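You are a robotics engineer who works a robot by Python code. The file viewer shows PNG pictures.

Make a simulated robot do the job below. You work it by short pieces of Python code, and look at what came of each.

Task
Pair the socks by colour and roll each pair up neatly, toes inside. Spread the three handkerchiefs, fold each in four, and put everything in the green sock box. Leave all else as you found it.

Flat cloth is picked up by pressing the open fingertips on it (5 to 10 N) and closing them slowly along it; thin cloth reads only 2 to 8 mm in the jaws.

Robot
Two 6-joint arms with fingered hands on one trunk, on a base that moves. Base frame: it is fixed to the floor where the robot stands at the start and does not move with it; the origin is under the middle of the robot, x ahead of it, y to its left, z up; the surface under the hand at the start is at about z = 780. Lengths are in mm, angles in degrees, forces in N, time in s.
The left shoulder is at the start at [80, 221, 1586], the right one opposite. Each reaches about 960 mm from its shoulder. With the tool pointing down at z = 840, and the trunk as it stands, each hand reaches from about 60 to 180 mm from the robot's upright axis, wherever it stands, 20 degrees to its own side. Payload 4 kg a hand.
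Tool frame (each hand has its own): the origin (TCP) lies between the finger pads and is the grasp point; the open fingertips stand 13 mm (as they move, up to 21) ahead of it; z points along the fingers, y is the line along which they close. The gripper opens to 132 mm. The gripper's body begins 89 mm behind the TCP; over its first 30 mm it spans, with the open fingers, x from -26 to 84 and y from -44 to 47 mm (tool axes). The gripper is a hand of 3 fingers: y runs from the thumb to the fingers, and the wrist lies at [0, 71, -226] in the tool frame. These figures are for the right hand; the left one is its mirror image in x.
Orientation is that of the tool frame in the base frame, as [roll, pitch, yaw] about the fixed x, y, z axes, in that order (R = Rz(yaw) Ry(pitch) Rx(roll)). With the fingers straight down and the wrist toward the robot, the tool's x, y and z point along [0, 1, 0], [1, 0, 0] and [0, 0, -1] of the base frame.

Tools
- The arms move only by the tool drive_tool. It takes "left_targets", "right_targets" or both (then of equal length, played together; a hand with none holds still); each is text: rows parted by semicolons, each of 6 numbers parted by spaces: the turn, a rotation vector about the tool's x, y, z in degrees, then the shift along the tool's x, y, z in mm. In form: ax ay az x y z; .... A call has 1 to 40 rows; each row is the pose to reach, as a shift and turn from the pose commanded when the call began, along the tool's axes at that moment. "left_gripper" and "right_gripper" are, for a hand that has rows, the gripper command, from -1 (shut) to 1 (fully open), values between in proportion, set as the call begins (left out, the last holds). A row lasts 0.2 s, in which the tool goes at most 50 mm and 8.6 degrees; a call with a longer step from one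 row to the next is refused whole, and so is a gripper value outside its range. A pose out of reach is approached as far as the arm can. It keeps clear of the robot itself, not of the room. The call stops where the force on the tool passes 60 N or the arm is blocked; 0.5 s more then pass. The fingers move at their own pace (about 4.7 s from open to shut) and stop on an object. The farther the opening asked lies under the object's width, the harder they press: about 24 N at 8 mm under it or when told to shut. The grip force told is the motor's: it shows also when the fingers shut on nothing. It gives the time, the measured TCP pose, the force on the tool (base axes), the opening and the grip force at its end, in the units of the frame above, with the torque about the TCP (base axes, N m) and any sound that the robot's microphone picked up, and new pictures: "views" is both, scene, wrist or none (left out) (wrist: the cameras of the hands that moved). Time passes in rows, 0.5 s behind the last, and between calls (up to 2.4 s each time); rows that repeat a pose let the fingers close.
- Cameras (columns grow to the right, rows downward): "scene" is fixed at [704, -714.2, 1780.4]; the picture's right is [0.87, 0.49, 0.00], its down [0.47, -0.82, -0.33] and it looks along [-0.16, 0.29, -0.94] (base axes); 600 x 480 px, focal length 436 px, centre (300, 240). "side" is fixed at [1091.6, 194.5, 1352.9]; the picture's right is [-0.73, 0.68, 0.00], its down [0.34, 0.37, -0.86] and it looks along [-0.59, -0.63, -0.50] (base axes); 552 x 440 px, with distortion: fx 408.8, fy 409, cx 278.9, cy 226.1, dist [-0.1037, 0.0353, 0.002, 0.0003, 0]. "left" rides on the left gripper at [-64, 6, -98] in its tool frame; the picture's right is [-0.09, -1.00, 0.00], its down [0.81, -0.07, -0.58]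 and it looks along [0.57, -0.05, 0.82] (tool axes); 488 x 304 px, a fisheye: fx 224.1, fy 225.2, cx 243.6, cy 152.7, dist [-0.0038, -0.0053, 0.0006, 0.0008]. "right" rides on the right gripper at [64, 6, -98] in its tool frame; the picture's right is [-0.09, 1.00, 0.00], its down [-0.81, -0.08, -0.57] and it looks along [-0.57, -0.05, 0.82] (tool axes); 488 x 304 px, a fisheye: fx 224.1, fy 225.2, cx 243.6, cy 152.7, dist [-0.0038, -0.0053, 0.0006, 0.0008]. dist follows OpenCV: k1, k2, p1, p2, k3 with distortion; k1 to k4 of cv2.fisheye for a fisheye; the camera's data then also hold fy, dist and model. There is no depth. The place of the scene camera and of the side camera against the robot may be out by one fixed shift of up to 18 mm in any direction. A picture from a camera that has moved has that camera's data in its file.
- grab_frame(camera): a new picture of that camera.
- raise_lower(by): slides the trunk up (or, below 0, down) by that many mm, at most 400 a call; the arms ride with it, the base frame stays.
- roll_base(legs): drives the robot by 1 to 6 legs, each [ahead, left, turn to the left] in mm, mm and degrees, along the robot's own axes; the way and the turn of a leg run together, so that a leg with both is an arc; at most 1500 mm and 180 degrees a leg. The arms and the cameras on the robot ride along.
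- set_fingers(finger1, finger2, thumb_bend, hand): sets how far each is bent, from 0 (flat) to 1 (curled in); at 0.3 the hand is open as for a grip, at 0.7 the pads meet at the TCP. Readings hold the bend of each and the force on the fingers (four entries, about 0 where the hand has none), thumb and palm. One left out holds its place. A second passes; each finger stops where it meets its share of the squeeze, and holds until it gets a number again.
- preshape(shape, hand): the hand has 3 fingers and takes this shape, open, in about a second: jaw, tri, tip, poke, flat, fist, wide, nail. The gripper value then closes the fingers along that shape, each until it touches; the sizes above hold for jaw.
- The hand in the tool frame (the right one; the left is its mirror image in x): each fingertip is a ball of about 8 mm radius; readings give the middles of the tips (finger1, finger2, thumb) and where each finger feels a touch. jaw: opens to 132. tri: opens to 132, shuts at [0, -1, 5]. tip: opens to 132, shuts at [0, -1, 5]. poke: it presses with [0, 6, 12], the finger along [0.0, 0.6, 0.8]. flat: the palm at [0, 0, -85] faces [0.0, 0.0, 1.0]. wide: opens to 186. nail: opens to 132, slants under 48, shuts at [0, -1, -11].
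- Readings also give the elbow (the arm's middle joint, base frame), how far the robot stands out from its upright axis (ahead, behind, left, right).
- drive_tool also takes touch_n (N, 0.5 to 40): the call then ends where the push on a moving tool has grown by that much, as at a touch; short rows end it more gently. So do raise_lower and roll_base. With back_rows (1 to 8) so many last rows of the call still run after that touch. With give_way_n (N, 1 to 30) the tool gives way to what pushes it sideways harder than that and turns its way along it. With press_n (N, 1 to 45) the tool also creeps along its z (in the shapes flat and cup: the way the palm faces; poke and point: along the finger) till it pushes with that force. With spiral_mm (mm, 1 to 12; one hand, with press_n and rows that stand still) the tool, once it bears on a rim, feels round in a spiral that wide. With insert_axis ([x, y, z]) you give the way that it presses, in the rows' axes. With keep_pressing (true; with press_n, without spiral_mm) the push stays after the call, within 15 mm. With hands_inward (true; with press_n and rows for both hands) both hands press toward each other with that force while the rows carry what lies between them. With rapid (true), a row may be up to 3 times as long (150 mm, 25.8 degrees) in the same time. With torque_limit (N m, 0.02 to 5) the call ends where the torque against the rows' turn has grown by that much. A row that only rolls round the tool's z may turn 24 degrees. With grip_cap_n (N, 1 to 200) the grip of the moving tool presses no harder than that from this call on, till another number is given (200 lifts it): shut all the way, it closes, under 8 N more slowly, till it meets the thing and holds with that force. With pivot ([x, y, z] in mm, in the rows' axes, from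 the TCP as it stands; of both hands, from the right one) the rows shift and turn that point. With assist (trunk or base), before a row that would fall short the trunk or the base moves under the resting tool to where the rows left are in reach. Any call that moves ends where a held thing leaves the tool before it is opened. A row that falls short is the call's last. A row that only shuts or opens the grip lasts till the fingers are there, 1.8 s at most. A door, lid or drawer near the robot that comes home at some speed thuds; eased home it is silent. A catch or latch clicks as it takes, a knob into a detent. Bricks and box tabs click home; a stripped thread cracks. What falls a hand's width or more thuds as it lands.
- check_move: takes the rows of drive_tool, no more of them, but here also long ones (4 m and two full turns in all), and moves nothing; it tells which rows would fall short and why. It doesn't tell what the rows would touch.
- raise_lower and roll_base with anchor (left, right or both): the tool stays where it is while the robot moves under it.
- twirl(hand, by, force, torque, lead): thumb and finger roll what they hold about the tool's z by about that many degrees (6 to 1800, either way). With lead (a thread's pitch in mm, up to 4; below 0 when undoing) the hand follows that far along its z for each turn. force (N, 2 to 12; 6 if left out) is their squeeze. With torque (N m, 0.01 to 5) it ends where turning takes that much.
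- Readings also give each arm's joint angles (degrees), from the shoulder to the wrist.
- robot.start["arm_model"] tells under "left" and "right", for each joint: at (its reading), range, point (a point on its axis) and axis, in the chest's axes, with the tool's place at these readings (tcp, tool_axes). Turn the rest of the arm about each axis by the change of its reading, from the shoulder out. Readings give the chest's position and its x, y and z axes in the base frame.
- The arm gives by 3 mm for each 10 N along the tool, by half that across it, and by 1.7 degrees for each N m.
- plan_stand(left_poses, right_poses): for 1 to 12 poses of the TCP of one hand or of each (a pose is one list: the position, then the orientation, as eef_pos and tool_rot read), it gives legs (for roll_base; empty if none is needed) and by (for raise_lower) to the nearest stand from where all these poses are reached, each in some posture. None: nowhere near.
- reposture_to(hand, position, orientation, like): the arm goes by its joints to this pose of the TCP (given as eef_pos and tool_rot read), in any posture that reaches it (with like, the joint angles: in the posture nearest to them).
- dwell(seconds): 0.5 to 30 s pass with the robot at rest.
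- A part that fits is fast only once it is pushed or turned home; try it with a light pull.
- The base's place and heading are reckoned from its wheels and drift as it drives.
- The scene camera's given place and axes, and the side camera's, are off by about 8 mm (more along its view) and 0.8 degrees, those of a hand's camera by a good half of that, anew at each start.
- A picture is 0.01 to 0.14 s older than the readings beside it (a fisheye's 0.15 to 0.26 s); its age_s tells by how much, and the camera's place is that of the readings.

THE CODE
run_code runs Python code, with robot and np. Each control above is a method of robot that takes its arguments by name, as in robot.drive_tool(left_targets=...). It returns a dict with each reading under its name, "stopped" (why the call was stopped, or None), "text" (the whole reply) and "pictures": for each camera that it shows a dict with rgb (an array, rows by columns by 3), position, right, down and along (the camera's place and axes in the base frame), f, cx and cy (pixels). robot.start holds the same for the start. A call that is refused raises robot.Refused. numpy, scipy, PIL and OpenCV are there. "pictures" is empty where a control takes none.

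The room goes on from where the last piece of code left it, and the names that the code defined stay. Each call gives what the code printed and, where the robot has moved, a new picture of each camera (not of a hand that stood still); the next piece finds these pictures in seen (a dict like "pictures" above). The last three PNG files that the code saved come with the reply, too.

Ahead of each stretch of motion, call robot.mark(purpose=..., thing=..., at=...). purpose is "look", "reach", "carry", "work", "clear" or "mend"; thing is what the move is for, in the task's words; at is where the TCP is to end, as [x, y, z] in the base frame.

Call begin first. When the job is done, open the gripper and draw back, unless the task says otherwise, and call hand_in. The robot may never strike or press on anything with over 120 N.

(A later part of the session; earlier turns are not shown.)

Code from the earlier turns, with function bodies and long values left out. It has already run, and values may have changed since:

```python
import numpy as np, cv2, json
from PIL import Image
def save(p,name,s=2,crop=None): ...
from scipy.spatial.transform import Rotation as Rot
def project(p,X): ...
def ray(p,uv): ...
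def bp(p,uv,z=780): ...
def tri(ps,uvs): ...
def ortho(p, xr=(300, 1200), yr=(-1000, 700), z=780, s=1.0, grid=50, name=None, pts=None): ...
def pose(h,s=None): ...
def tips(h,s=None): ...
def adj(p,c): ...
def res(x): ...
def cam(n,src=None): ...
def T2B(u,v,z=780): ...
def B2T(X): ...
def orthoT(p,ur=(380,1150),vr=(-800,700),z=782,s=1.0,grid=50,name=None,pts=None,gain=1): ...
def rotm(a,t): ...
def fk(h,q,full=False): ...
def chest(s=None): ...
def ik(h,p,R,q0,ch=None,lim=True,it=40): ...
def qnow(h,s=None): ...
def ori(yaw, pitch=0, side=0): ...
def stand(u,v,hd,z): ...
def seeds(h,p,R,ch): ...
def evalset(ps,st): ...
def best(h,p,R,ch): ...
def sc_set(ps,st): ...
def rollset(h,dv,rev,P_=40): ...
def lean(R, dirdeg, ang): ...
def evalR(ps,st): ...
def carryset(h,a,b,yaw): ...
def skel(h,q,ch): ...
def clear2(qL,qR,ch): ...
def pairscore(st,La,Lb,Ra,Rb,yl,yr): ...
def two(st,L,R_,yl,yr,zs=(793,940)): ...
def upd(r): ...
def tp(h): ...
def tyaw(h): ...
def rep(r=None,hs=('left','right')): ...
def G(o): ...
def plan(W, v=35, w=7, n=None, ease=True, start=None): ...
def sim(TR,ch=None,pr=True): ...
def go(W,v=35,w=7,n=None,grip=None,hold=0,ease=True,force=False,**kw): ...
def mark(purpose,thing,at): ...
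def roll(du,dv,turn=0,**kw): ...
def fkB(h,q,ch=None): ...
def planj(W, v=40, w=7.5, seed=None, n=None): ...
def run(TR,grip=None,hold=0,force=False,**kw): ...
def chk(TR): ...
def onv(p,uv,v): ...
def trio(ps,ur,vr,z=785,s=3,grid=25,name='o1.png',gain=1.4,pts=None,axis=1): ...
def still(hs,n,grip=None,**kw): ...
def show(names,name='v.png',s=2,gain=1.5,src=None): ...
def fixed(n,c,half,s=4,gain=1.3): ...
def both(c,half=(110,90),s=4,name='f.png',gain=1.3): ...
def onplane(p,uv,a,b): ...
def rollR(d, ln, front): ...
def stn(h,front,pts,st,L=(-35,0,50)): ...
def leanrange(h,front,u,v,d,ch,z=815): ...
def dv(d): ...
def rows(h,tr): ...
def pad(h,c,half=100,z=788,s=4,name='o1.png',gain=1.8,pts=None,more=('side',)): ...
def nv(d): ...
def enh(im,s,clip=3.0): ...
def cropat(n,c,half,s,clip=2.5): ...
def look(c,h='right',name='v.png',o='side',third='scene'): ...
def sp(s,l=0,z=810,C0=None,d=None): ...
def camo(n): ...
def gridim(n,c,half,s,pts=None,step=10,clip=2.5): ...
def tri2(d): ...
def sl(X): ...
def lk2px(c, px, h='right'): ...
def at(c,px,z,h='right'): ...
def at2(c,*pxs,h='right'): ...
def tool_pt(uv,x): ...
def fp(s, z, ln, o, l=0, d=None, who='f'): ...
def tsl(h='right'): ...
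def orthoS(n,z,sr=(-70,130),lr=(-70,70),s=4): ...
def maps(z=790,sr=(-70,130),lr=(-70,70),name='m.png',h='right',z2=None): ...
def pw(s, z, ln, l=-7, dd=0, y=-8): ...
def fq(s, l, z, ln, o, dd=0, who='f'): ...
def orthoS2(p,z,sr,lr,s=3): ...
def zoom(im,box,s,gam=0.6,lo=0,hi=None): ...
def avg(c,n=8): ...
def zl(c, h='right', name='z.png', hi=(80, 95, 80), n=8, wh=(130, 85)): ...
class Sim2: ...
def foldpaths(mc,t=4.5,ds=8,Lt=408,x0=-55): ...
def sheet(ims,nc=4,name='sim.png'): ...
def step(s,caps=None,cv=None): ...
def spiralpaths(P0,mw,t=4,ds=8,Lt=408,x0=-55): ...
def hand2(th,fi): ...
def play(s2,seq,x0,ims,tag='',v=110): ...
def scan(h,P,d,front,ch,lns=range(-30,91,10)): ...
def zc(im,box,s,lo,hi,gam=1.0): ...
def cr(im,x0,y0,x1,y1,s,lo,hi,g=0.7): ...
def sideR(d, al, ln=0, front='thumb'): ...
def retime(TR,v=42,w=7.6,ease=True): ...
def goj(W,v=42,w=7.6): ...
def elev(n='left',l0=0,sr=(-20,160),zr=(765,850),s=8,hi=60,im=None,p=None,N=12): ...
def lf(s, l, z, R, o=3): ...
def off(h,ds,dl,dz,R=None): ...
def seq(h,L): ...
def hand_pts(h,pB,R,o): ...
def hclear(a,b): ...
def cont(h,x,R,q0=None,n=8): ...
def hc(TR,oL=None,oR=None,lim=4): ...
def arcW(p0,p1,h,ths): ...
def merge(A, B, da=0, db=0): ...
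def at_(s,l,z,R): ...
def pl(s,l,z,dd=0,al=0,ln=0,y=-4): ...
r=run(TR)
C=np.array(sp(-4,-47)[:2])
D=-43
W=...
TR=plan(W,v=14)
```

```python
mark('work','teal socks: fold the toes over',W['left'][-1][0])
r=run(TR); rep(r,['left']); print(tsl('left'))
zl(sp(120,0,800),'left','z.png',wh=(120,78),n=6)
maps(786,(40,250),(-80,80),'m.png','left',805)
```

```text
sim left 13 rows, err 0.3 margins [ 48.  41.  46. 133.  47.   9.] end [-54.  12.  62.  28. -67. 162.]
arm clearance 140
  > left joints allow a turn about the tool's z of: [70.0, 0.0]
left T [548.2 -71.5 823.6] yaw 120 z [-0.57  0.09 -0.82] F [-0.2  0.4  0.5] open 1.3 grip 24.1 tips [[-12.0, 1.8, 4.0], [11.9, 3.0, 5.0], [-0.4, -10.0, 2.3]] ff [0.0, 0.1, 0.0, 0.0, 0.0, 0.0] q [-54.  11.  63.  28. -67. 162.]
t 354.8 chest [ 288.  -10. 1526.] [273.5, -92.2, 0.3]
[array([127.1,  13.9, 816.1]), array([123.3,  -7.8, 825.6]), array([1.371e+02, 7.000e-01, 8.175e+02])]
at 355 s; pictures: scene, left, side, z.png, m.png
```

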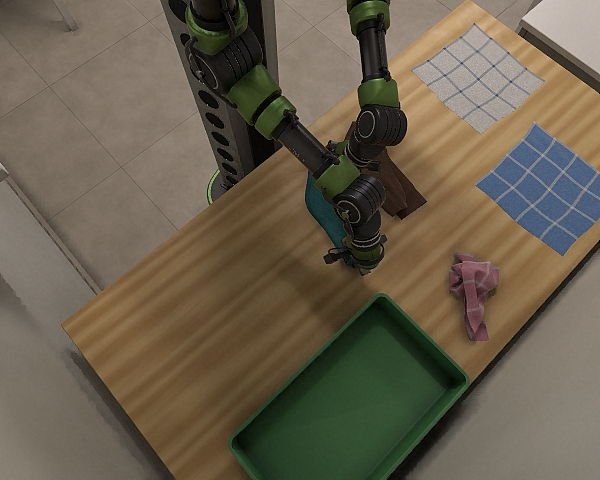

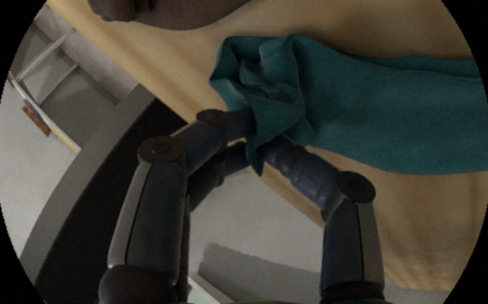

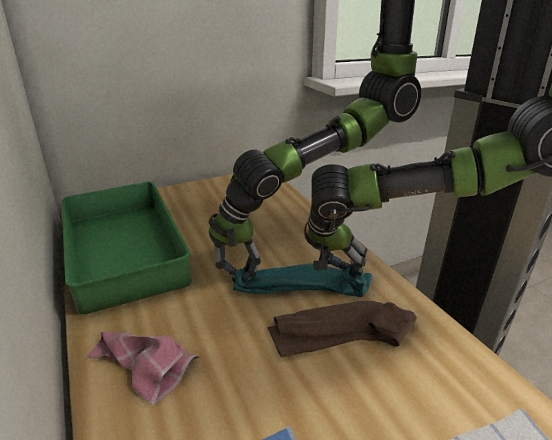

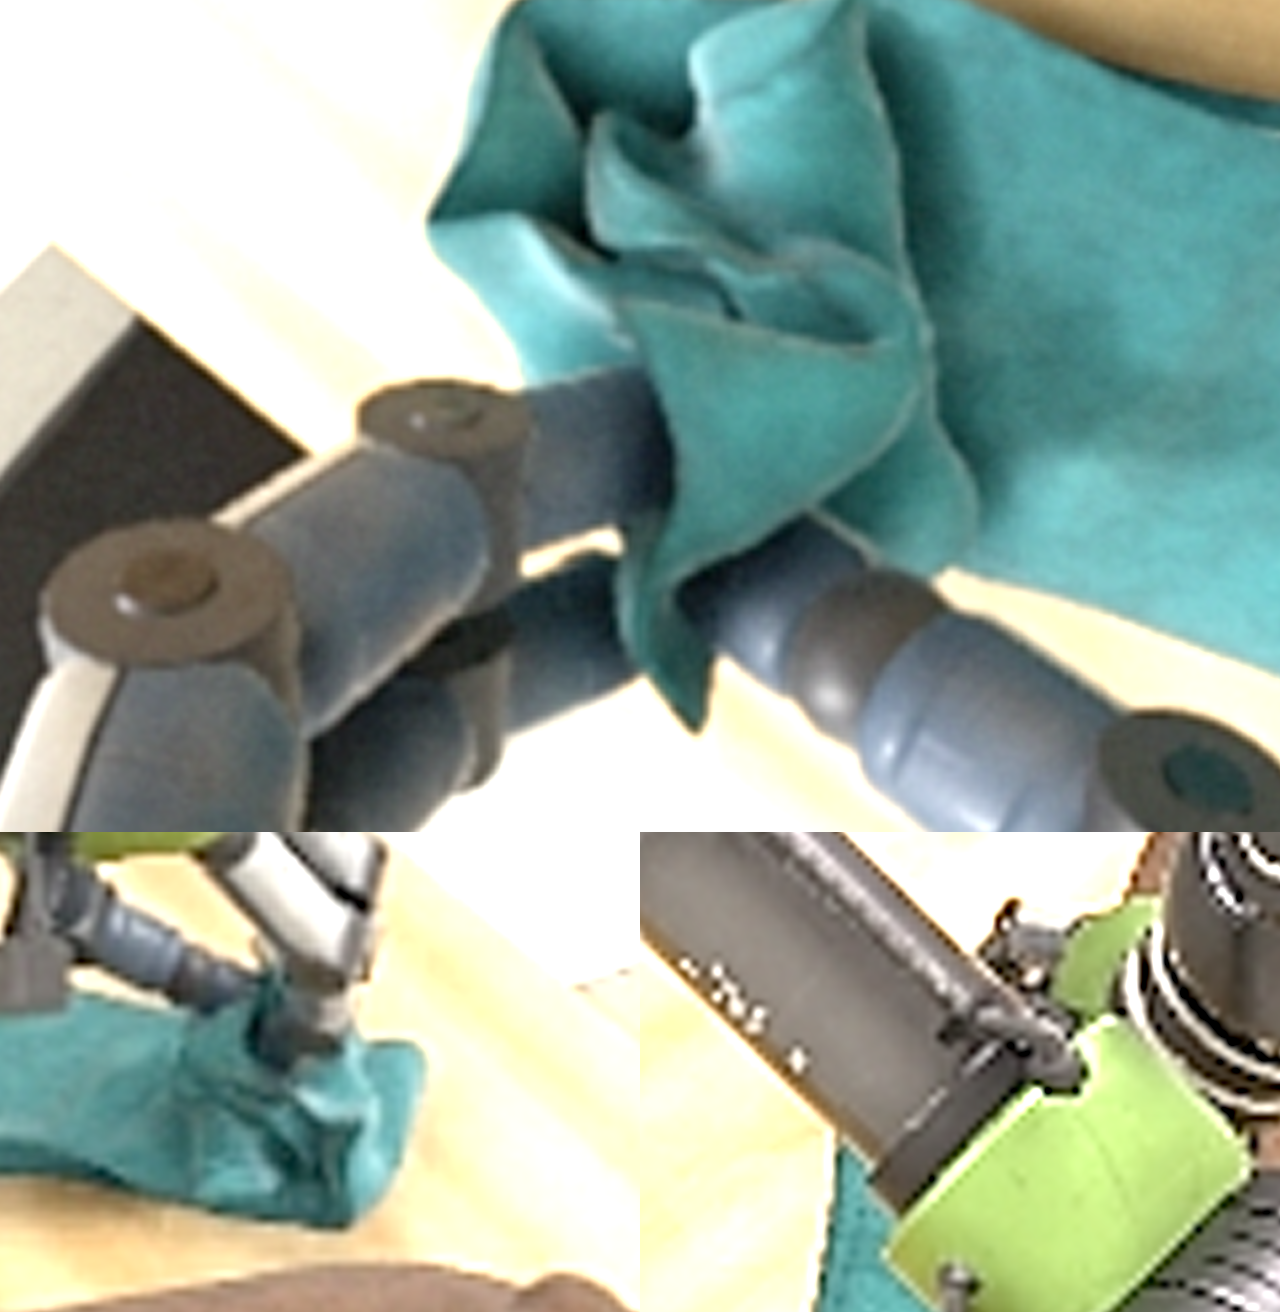

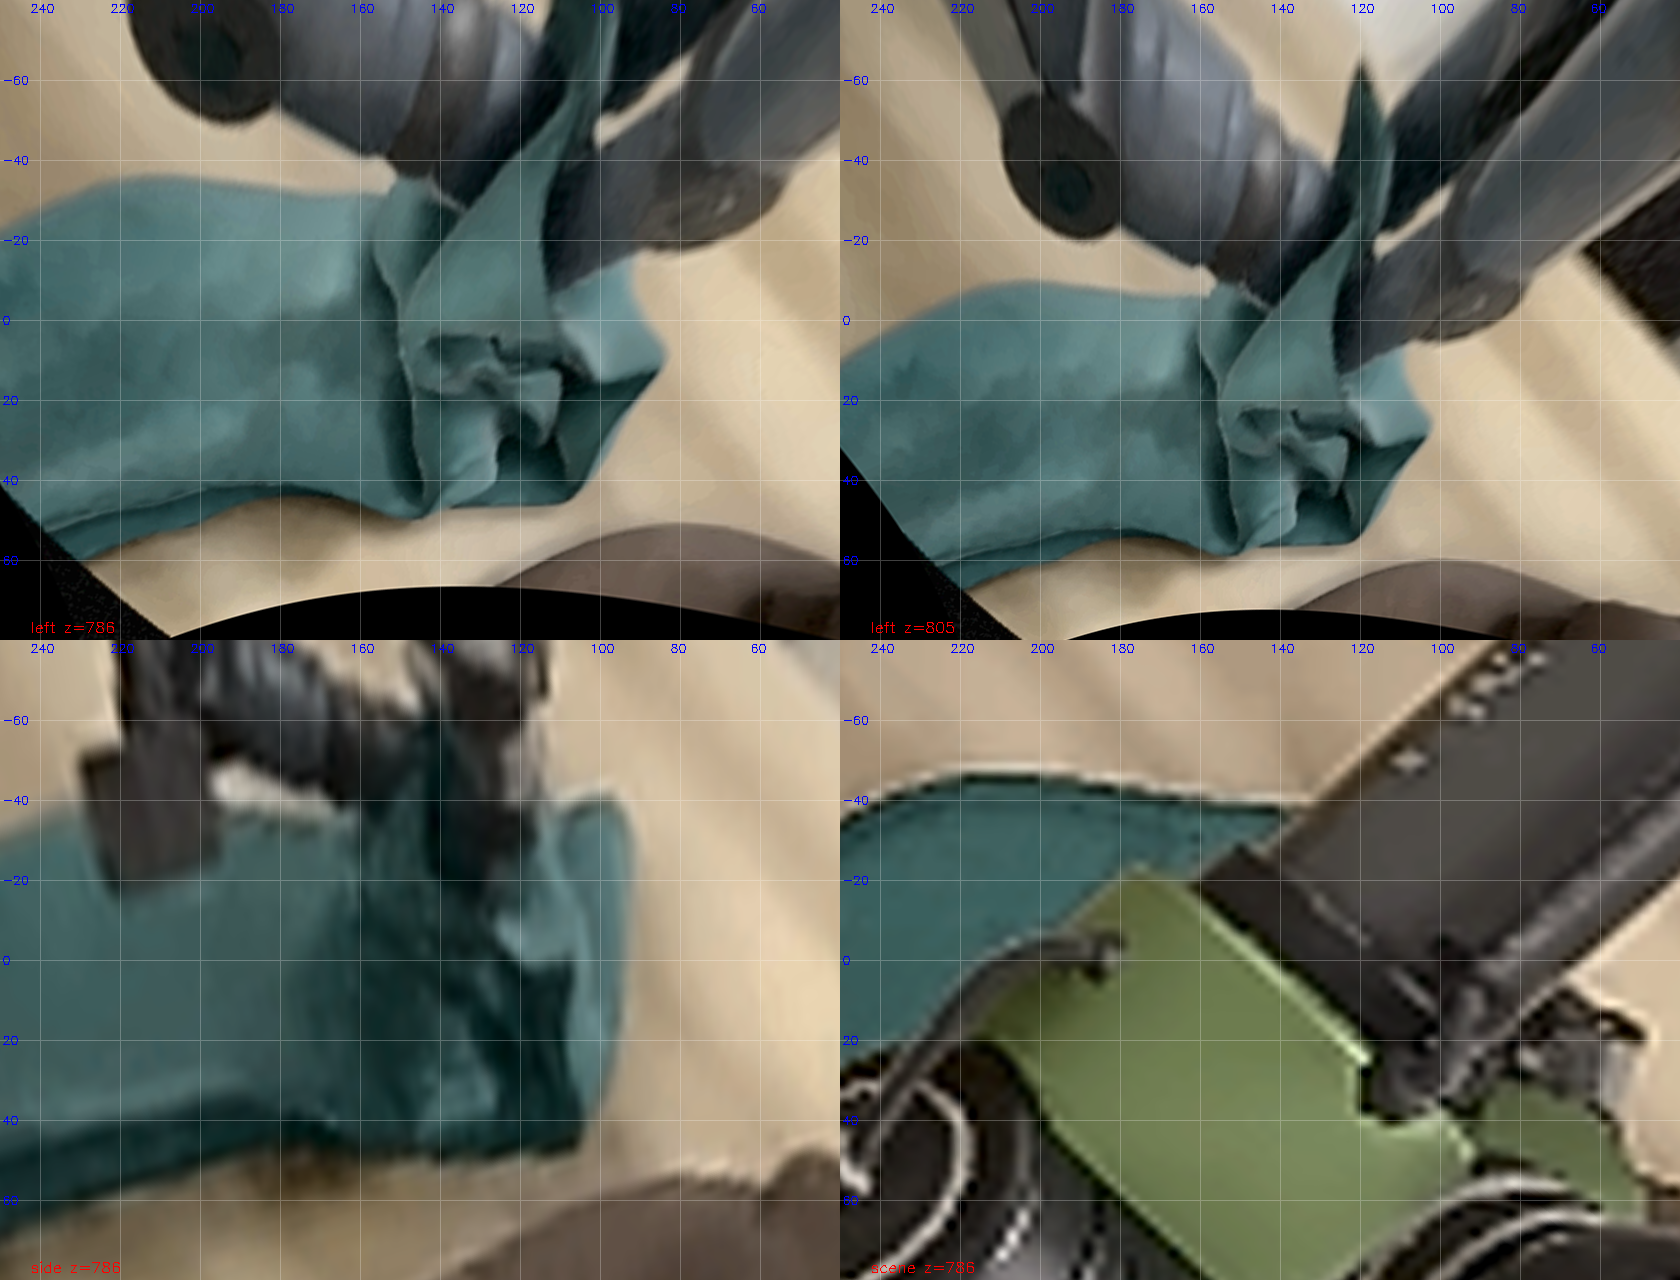

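```python
W={'left':[pl(128,1,860,-6,22,20),pl(132,1,912,-7,20,12)]}
TR=plan(W,v=20); hc(TR)
mark('mend','teal socks: lift the toes to straighten the fold',W['left'][-1][0])
r=run(TR); rep(r,['left']); print(tsl('left'))
zl(sp(135,0,850),'left','z.png',wh=(150,98),n=6)
b=avg('side',8); Image.fromarray(cr(b,290,215,390,310,10,0,80)).save('z2.png')
```

```text
hand gap [36, 41, 48, 57, 60, 63, 65] lowest 783
sim left 7 rows, err 0.2 margins [ 53.  65.  52. 136.  44.   3.] end [-54.  -1.  95.  25. -71. 169.]
arm clearance 124
  > left joints allow a turn about the tool's z of: [90.0, 0.0]
left T [546.9 -71.8 917.3] yaw 126 z [-0.38 -0.05 -0.92] F [0.3 0.6 0.2] open 1.3 grip 24.2 tips [[-12.0, 1.8, 4.0], [11.6, 2.5, 4.1], [-0.4, -10.0, 2.3]] ff [0.1, 0.1, 0.0, 0.1, 0.0, 0.0] q [-55.  -2.  96.  24. -70. 170.]
t 356.6 chest [ 288.   -9. 1526.] [273.5, -92.2, 0.3]
[array([127.4,  13.1, 909.9]), array([123.9,  -8.9, 917.9]), array([1.378e+02, 5.000e-01, 9.131e+02])]
at 357 s; pictures: scene, left, side, z.png, z2.png
```

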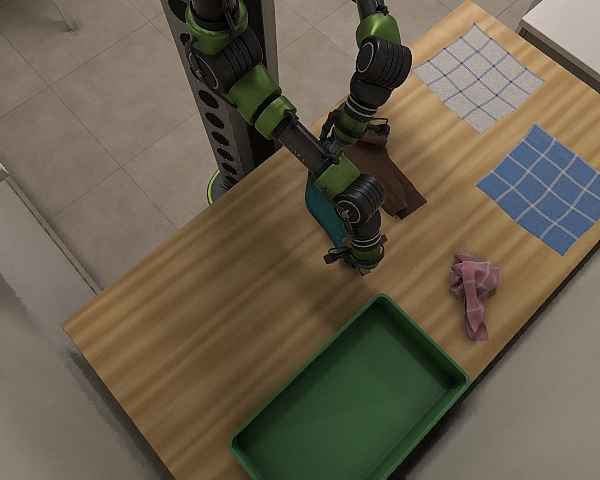

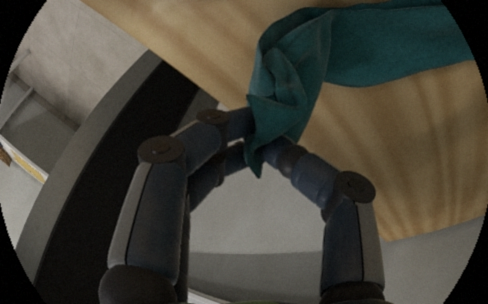

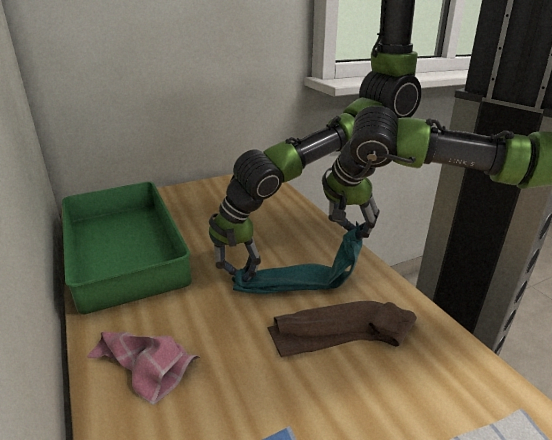

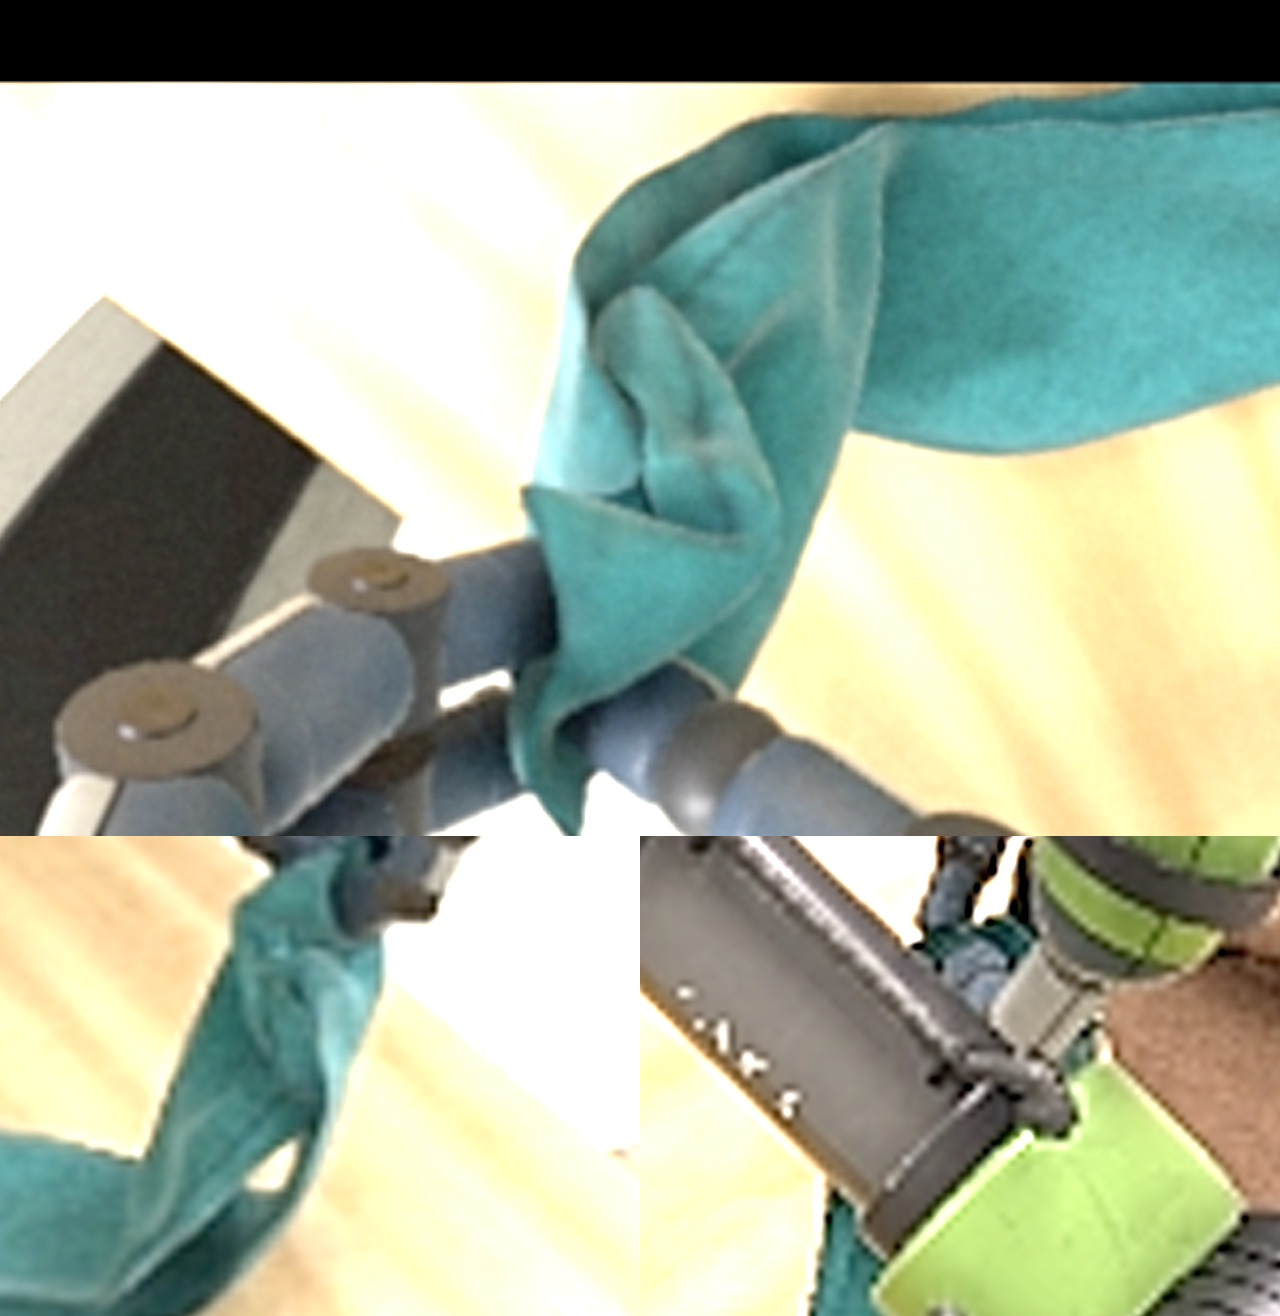

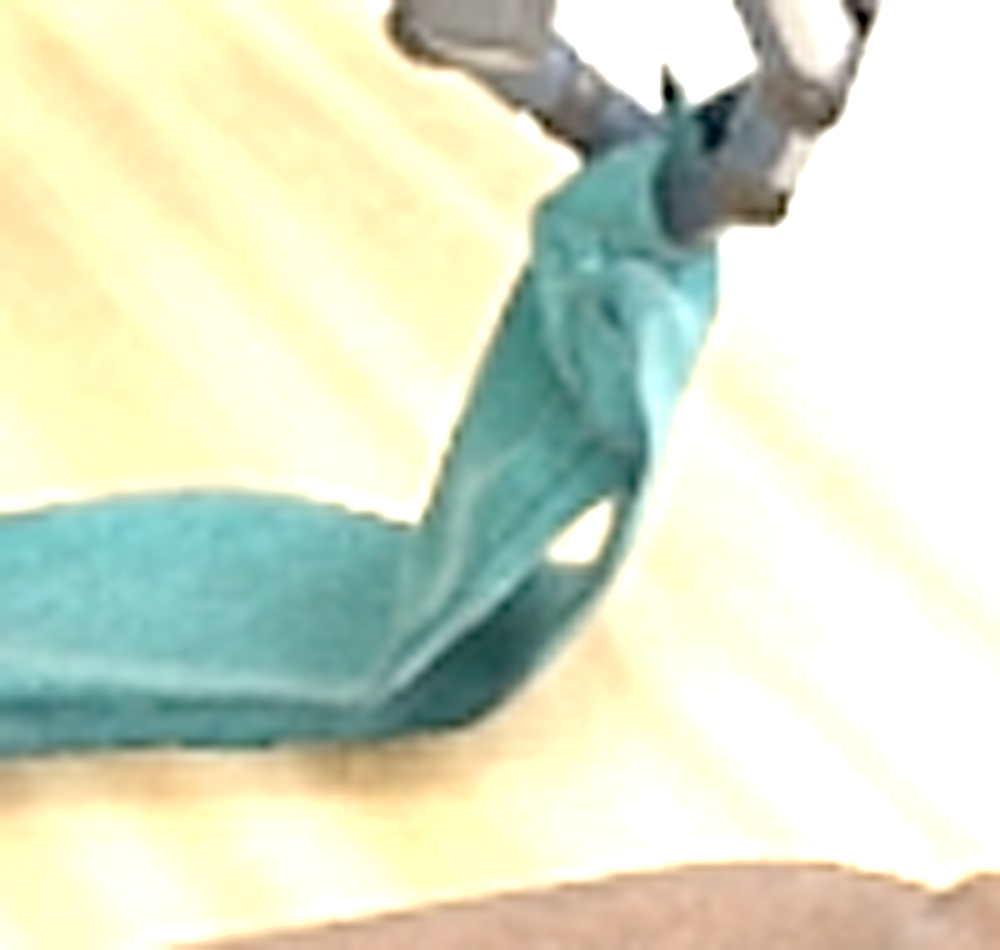

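```python
def barR(d,phi,ln=48,h='right'):
    # thumb lies level across the sock (rolling heading d), pointing away from the hand's side; phi tilts the hand forward about the thumb
    R=rollR(d-90 if h=='right' else d+90,ln,'thumb'); ax=T2B(*nv(d),0); ax=ax/np.linalg.norm(ax)
    return Rot.from_rotvec(np.radians(phi)*ax).as_matrix()@R
def bw(s,l,z,phi,dd=0,ln=48,yt=-9,h='right'):
    R=barR(D+dd,phi,ln,h); P=T2B(*sp(s,l,z))-R@np.array([0,yt,4]); return (B2T(P),R)
print(B2T(barR(D,60)[:,1]).round(2), dv(D))
ch=chest()
for s,l,z,dd in((120,5,870,0),(150,5,850,0),(190,5,808,0),(200,10,850,15),(250,45,810,35),(300,90,815,45)):
    out=[]
    for phi in(-60,-40,-20,0,20,40,60,80):
        x,R=bw(s,l,z,phi,dd); m,q=best('right',T2B(*x),R,ch); A,ra=hand_pts('right',T2B(*x),R,0)
        out.append('%d:%.0f(%.0f)'%(phi,m,(A[:,2]-ra).min()-780))
    print(s,z,dd,out)
for phi in(-40,0,40,70): print(phi,best('right',T2B(*bw(170,5,830,phi)[0]),barR(D,phi),ch)[1].round())
```

```text
[0.93 0.05 0.37] [ 0.7313537  -0.68199836]
120 870 0 ['-60:-4(54)', '-40:10(80)', '-20:24(80)', '0:20(80)', '20:25(80)', '40:12(80)', '60:-3(76)', '80:-11(66)']
150 850 0 ['-60:2(34)', '-40:15(60)', '-20:24(60)', '0:22(60)', '20:29(60)', '40:11(60)', '60:-2(56)', '80:-8(46)']
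190 808 0 ['-60:12(-8)', '-40:26(18)', '-20:26(18)', '0:28(18)', '20:33(18)', '40:15(18)', '60:5(14)', '80:-217(4)']
200 850 15 ['-60:3(34)', '-40:23(60)', '-20:22(60)', '0:30(60)', '20:21(60)', '40:5(60)', '60:-5(56)', '80:0(46)']
250 810 35 ['-60:25(-6)', '-40:22(20)', '-20:38(20)', '0:42(20)', '20:22(20)', '40:11(20)', '60:-221(16)', '80:-287(6)']
300 815 45 ['-60:15(-1)', '-40:33(25)', '-20:49(25)', '0:38(25)', '20:22(25)', '40:18(25)', '60:-255(21)', '80:-323(11)']
-40 [-87. -33.  94. -28. -92.  61.]
0 [  6. -41. 107.   6. -59. -39.]
40 [  41.  -22.   89.   20. -102.  -71.]
70 [  46.   -4.   54.   24. -117.  -74.]
at 357 s; pictures: none, as the robot has not moved
```

```python
def phirange(s,l,z,dd,ch,ln=48):
    ok=[phi for phi in range(-70,100,5) if best('right',T2B(*bw(s,l,z,phi,dd,ln)[0]),barR(D+dd,phi,ln),ch)[0]>=3]
    return (ok[0],ok[-1],len(ok)==(ok[-1]-ok[0])//5+1) if ok else None
for st in((289,-9,17,1586),(289,-9,17,1526),(289,-9,17,1460),(289,-9,17,1400),(230,-9,17,1460),(230,-80,17,1460),(289,-90,17,1460),(230,60,17,1460),(230,-9,0,1460),(200,-80,0,1440),(289,-120,0,1500)):
    ch2=stand(*st); print(st,[phirange(*a,ch2) for a in((130,5,870,0),(190,5,808,0),(250,45,815,35))])
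```

```text
(289, -9, 17, 1586) [(-70, 80, False), (-70, 60, True), (-70, 40, False)]
(289, -9, 17, 1526) [(-50, 45, True), (-70, 75, True), (-70, 55, False)]
(289, -9, 17, 1460) [(-35, 35, True), (-55, 40, True), (-70, 25, False)]
(289, -9, 17, 1400) [(-30, 25, False), (-50, 30, True), (-70, 15, False)]
(230, -9, 17, 1460) [(-50, 35, True), (-70, 40, True), (-70, 30, False)]
(230, -80, 17, 1460) [(-50, 50, True), (-70, 55, True), (-70, 30, True)]
(289, -90, 17, 1460) [(-35, 55, True), (-60, 55, True), (-70, 30, True)]
(230, 60, 17, 1460) [(-50, 25, True), (-70, 35, True), (-70, 30, False)]
(230, -9, 0, 1460) [(-70, 40, True), (-70, 45, True), (-70, 50, False)]
(200, -80, 0, 1440) [(-70, 50, True), (-70, 60, True), (-70, 45, True)]
(289, -120, 0, 1500) [(-60, 85, True), (-70, 80, True), (-70, 50, True)]
at 357 s; pictures: none, as the robot has not moved
```

```python
def sidep(d,phi,tilt=10,yaw=0,h='right'):
    # right hand comes from the sock's right side, tips pointing left (+yaw) and down by tilt; phi rolls it about its own z (0: fingers on top, 90: fingers in front)
    sg=1 if h=='right' else -1
    R=rollR(d-sg*90+yaw,90-tilt,'thumb'); return R@Rot.from_euler('z',sg*phi,degrees=True).as_matrix()
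print(B2T(sidep(D,90)[:,1]).round(2),B2T(sidep(D,90)[:,2]).round(2))
def sw(s,l,z,phi,tilt=10,yaw=0,y=0):
    R=sidep(D,phi,tilt,yaw); return (B2T(T2B(*sp(s,l,z))-R@np.array([0,y,4.5])),R)
for st in((289,-9,17,1586),(289,-9,17,1526),(289,-9,17,1460)):
  ch2=stand(*st); print(st)
  for s,l,z in((135,0,870),(200,0,812)):
    for tilt in(10,25,40):
        out=[]
        for phi in(-90,-60,-30,0,30,60,75,90,105):
            x,R=sw(s,l,z,phi,tilt); m,q=best('right',T2B(*x),R,ch2); A,ra=hand_pts('right',T2B(*x),R,0)
            out.append('%d:%.0f(%.0f)'%(phi,max(m,-99),(A[:,2]-ra).min()-780))
        print('  ',z,tilt,' '.join(out))
```

```text
[ 0.73 -0.68  0.  ] [ 0.67  0.72 -0.17]
(289, -9, 17, 1586)
   870 10 -90:-56(23) -60:-57(35) -30:-73(47) 0:-33(41) 30:0(47) 60:11(63) 75:5(71) 90:-0(68) 105:-4(62)
   870 25 -90:-45(55) -60:-38(66) -30:-39(61) 0:0(56) 30:29(61) 60:16(74) 75:8(71) 90:1(69) 105:-5(68)
   870 40 -90:-19(71) -60:4(75) -30:24(75) 0:23(72) 30:25(75) 60:26(75) 75:17(73) 90:10(71) 105:3(70)
   812 10 -90:-99(-35) -60:-30(-23) -30:-4(-11) 0:15(-17) 30:24(-11) 60:17(5) 75:-99(13) 90:-99(10) 105:-99(4)
   812 25 -90:-39(-3) -60:-17(8) -30:5(3) 0:38(-2) 30:40(3) 60:25(16) 75:19(13) 90:13(11) 105:10(10)
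   812 40 -90:-25(13) -60:-99(17) -30:26(17) 0:34(14) 30:38(17) 60:28(17) 75:21(15) 90:16(13) 105:11(12)
(289, -9, 17, 1526)
   870 10 -90:-56(23) -60:-57(35) -30:-73(47) 0:-32(41) 30:0(47) 60:1(63) 75:-6(71) 90:-13(68) 105:-19(62)
   870 25 -90:-45(55) -60:-38(66) -30:-39(61) 0:1(56) 30:23(61) 60:8(74) 75:-1(71) 90:-8(69) 105:-15(68)
   870 40 -90:-19(71) -60:4(75) -30:18(75) 0:18(72) 30:20(75) 60:19(75) 75:10(73) 90:2(71) 105:-4(70)
   812 10 -90:-40(-35) -60:-30(-23) -30:-7(-11) 0:15(-17) 30:24(-11) 60:12(5) 75:6(13) 90:1(10) 105:-2(4)
   812 25 -90:-39(-3) -60:-16(8) -30:15(3) 0:31(-2) 30:33(3) 60:15(16) 75:8(13) 90:1(11) 105:-4(10)
   812 40 -90:-24(13) -60:16(17) -30:25(17) 0:28(14) 30:32(17) 60:19(17) 75:12(15) 90:7(13) 105:3(12)
(289, -9, 17, 1460)
   870 10 -90:-56(23) -60:-57(35) -30:-73(47) 0:-32(41) 30:0(47) 60:-8(63) 75:-16(71) 90:-23(68) 105:-29(62)
   870 25 -90:-45(55) -60:-38(66) -30:-39(61) 0:2(56) 30:17(61) 60:-0(74) 75:-9(71) 90:-17(69) 105:-23(68)
   870 40 -90:-19(71) -60:4(75) -30:14(75) 0:12(72) 30:14(75) 60:11(75) 75:3(73) 90:-5(71) 105:-11(70)
   812 10 -90:-40(-35) -60:-30(-23) -30:-4(-11) 0:16(-17) 30:17(-11) 60:1(5) 75:-6(13) 90:-12(10) 105:-17(4)
   812 25 -90:-39(-3) -60:-16(8) -30:21(3) 0:25(-2) 30:24(3) 60:6(16) 75:-2(13) 90:-8(11) 105:-13(10)
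   812 40 -90:-22(13) -60:17(17) -30:19(17) 0:23(14) 30:27(17) 60:10(17) 75:4(15) 90:-1(13) 105:-5(12)
at 357 s; pictures: none, as the robot has not moved
```

```python
W={'left':[pl(85,0,885,-8,16,4),pl(42,-1,846,-8,12,-2),pl(24,0,818,-8,10,-4)]}
TR=plan(W,v=22); hc(TR)
mark('mend','teal socks: lay the foot back taut',W['left'][-1][0])
r=run(TR); rep(r,['left'])
print([(phi,best('right',T2B(*bw(s,l,z,phi)[0]),barR(D,phi),chest())[0].round()) for s,l,z in((92,10,797),(100,-10,830)) for phi in(20,35,50)])
Wr=[(off('right',3,0,22)[0],None),(sp(270,-10,870),rollR(D-20,20,'thumb')),bw(120,-15,845,38),bw(96,10,812,40)]
for x,R in Wr[1:]: print(np.round(x),best('right',T2B(*x),R,chest()))
Wr[0]=(Wr[0][0],pose('right')[1])
TRr=goj({'right':Wr},v=38); sim(TRr); hc(TRr,oR=14)
```

```text
hand gap [76, 96, 119, 141, 162, 183, 202, 216, 223] lowest 783
sim left 9 rows, err 0.2 margins [ 47.  41.  44. 140.  46.   3.] end [-60. -25.  99.  24. -33. 161.]
arm clearance 132
  > left joints allow a turn about the tool's z of: [150.0, 0.0]
left T [466.1   1.1 822.7] yaw 130 z [-0.09 -0.16 -0.98] F [ 1.3  0.5 -0.3] open 1.3 grip 24.2 tips [[-12.0, 1.8, 4.0], [11.6, 2.5, 4.1], [-0.4, -10.0, 2.3]] ff [0.1, 0.1, 0.0, 0.0, 0.0, 0.0] q [-60. -25.  99.  24. -33. 161.]
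t 359.1 chest [ 287.   -9. 1526.] [273.6, -92.2, 0.3]
[(20, np.float64(29.0)), (35, np.float64(31.0)), (50, np.float64(18.0)), (20, np.float64(24.0)), (35, np.float64(23.0)), (50, np.float64(10.0))]
[ 642. -177.  870.] (np.float64(29.32695344418613), array([  14.01556424,  -23.72325481,  109.67304656,  -18.51552976,
        -78.11096561, -111.84023688]))
[535. -81. 852.] (np.float64(14.96424868161185), array([  41.96568713,  -31.55881577,   97.41993798,   18.78858229,
       -100.03575132,  -72.03012549]))
[534. -46. 819.] (np.float64(23.478191160622785), array([ 28.47948461, -29.18499039,  88.81768353,  26.65919181,
       -91.52180884, -62.96458498]))
right path box [ 528. -193.  804.] [765. -46. 872.]
sim right 22 rows, err 0.0 margins [ 65.  34.  37. 137.  15.  22.] end [ 28. -29.  89.  27. -92. -63.]
arm clearance 85
hand gap [229, 231, 215, 202, 189, 177, 165, 153, 143, 134, 125, 115, 104, 93, 81, 69, 58, 48, 40, 35, 29, 30] lowest 798
at 359 s; pictures: scene, left, side
```

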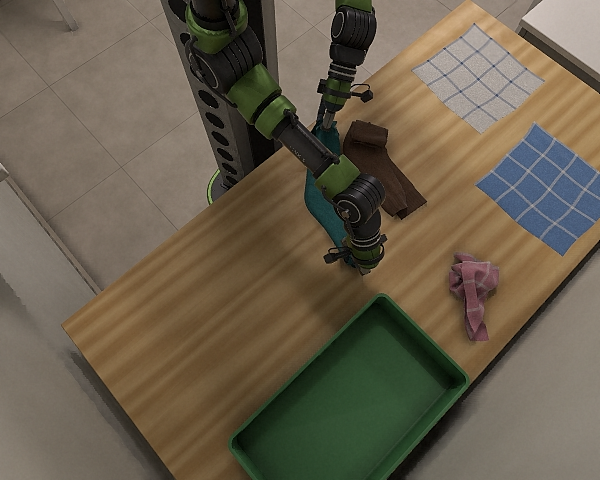

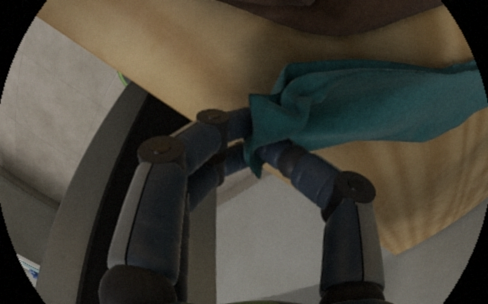

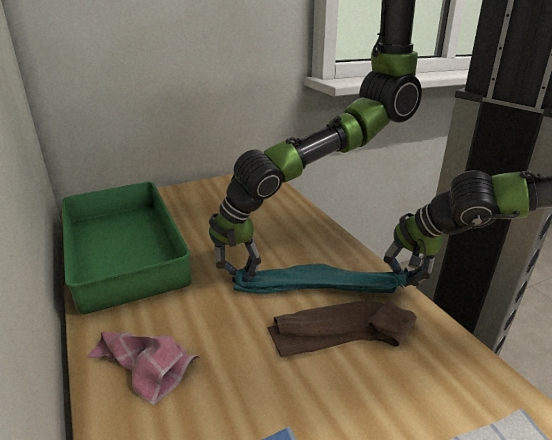

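```python
mark('reach','teal socks: thumb across the foot as a folding edge',bw(94,10,798,40)[0])
r=run({'right':seq('right',[(0,0,1),(0,0,3),(0,0,8),(0,0,20)])},grip={'right':20})
Wr=[(sp(270,-10,868),rollR(D-20,20,'thumb')),bw(122,-15,845,38),bw(96,10,812,40),bw(95,10,799,40)]
TRr=goj({'right':Wr},v=38); hc(TRr,oR=10)
r=run(TRr,grip={'right':2}); rep(r); print(tsl(),tsl('left'))
zl(sp(80,0,795),'right','z.png',wh=(130,85),n=6)
maps(788,(0,220),(-80,80),'m.png','left',800)
```

```text
sim right 4 rows, err 0.2 margins [ 95.  55.  57. 147.  65.  23.] end [  12.  -11.   90.  -16.  -50. -149.]
arm clearance 266
right path box [ 529. -189.  806.] [760. -45. 869.]
hand gap [225, 219, 206, 192, 180, 169, 158, 147, 139, 131, 121, 112, 101, 89, 77, 66, 55, 46, 39, 30, 29, 36] lowest 787
sim right 22 rows, err 0.2 margins [ 65.  35.  38. 137.  15.  26.] end [ 28. -28.  86.  27. -90. -64.]
arm clearance 86
  > right hand out of reach, approached as far as the arm can: row 9 (row 9: the arm would meet the robot's body; short by 11.0 mm and 4.0 degrees)
  > right joints allow a turn about the tool's z of: [50.0, 0.0]
left T [465.7   1.3 822.6] yaw 130 z [-0.09 -0.16 -0.98] F [ 0.2  0.8 -0.1] open 1.3 grip 24.3 tips [[-12.0, 1.8, 4.0], [11.6, 2.5, 4.1], [-0.4, -10.0, 2.3]] ff [0.1, 0.0, 0.0, 0.1, 0.0, 0.0] q [-60. -25.  99.  24. -33. 161.]
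right T [ 614.3 -177.   861.6] yaw 106 z [-0.17  0.35 -0.92] F [ 0.2  0.4 -1. ] open 0.0 grip 3.0 tips [[12.8, 3.4, 4.7], [-12.2, 2.8, 3.2], [0.6, -5.5, 3.1]] ff [0.0, 0.1, 0.0, 0.1, 0.0, 0.0] q [  16.  -26.  109.  -18.  -82. -105.]
t 363.9 chest [ 287.   -9. 1526.] [273.5, -92.2, 0.3]
[array([239.1, -37.2, 859.3]), array([252.4, -15.9, 859. ]), array([252.7, -31. , 856.7])] [array([ 19.5,  12. , 816.4]), array([ 15.6, -11. , 820.4]), array([ 2.950e+01, -6.000e-01,  8.209e+02])]
at 364 s; pictures: scene, right, side, z.png, m.png
```

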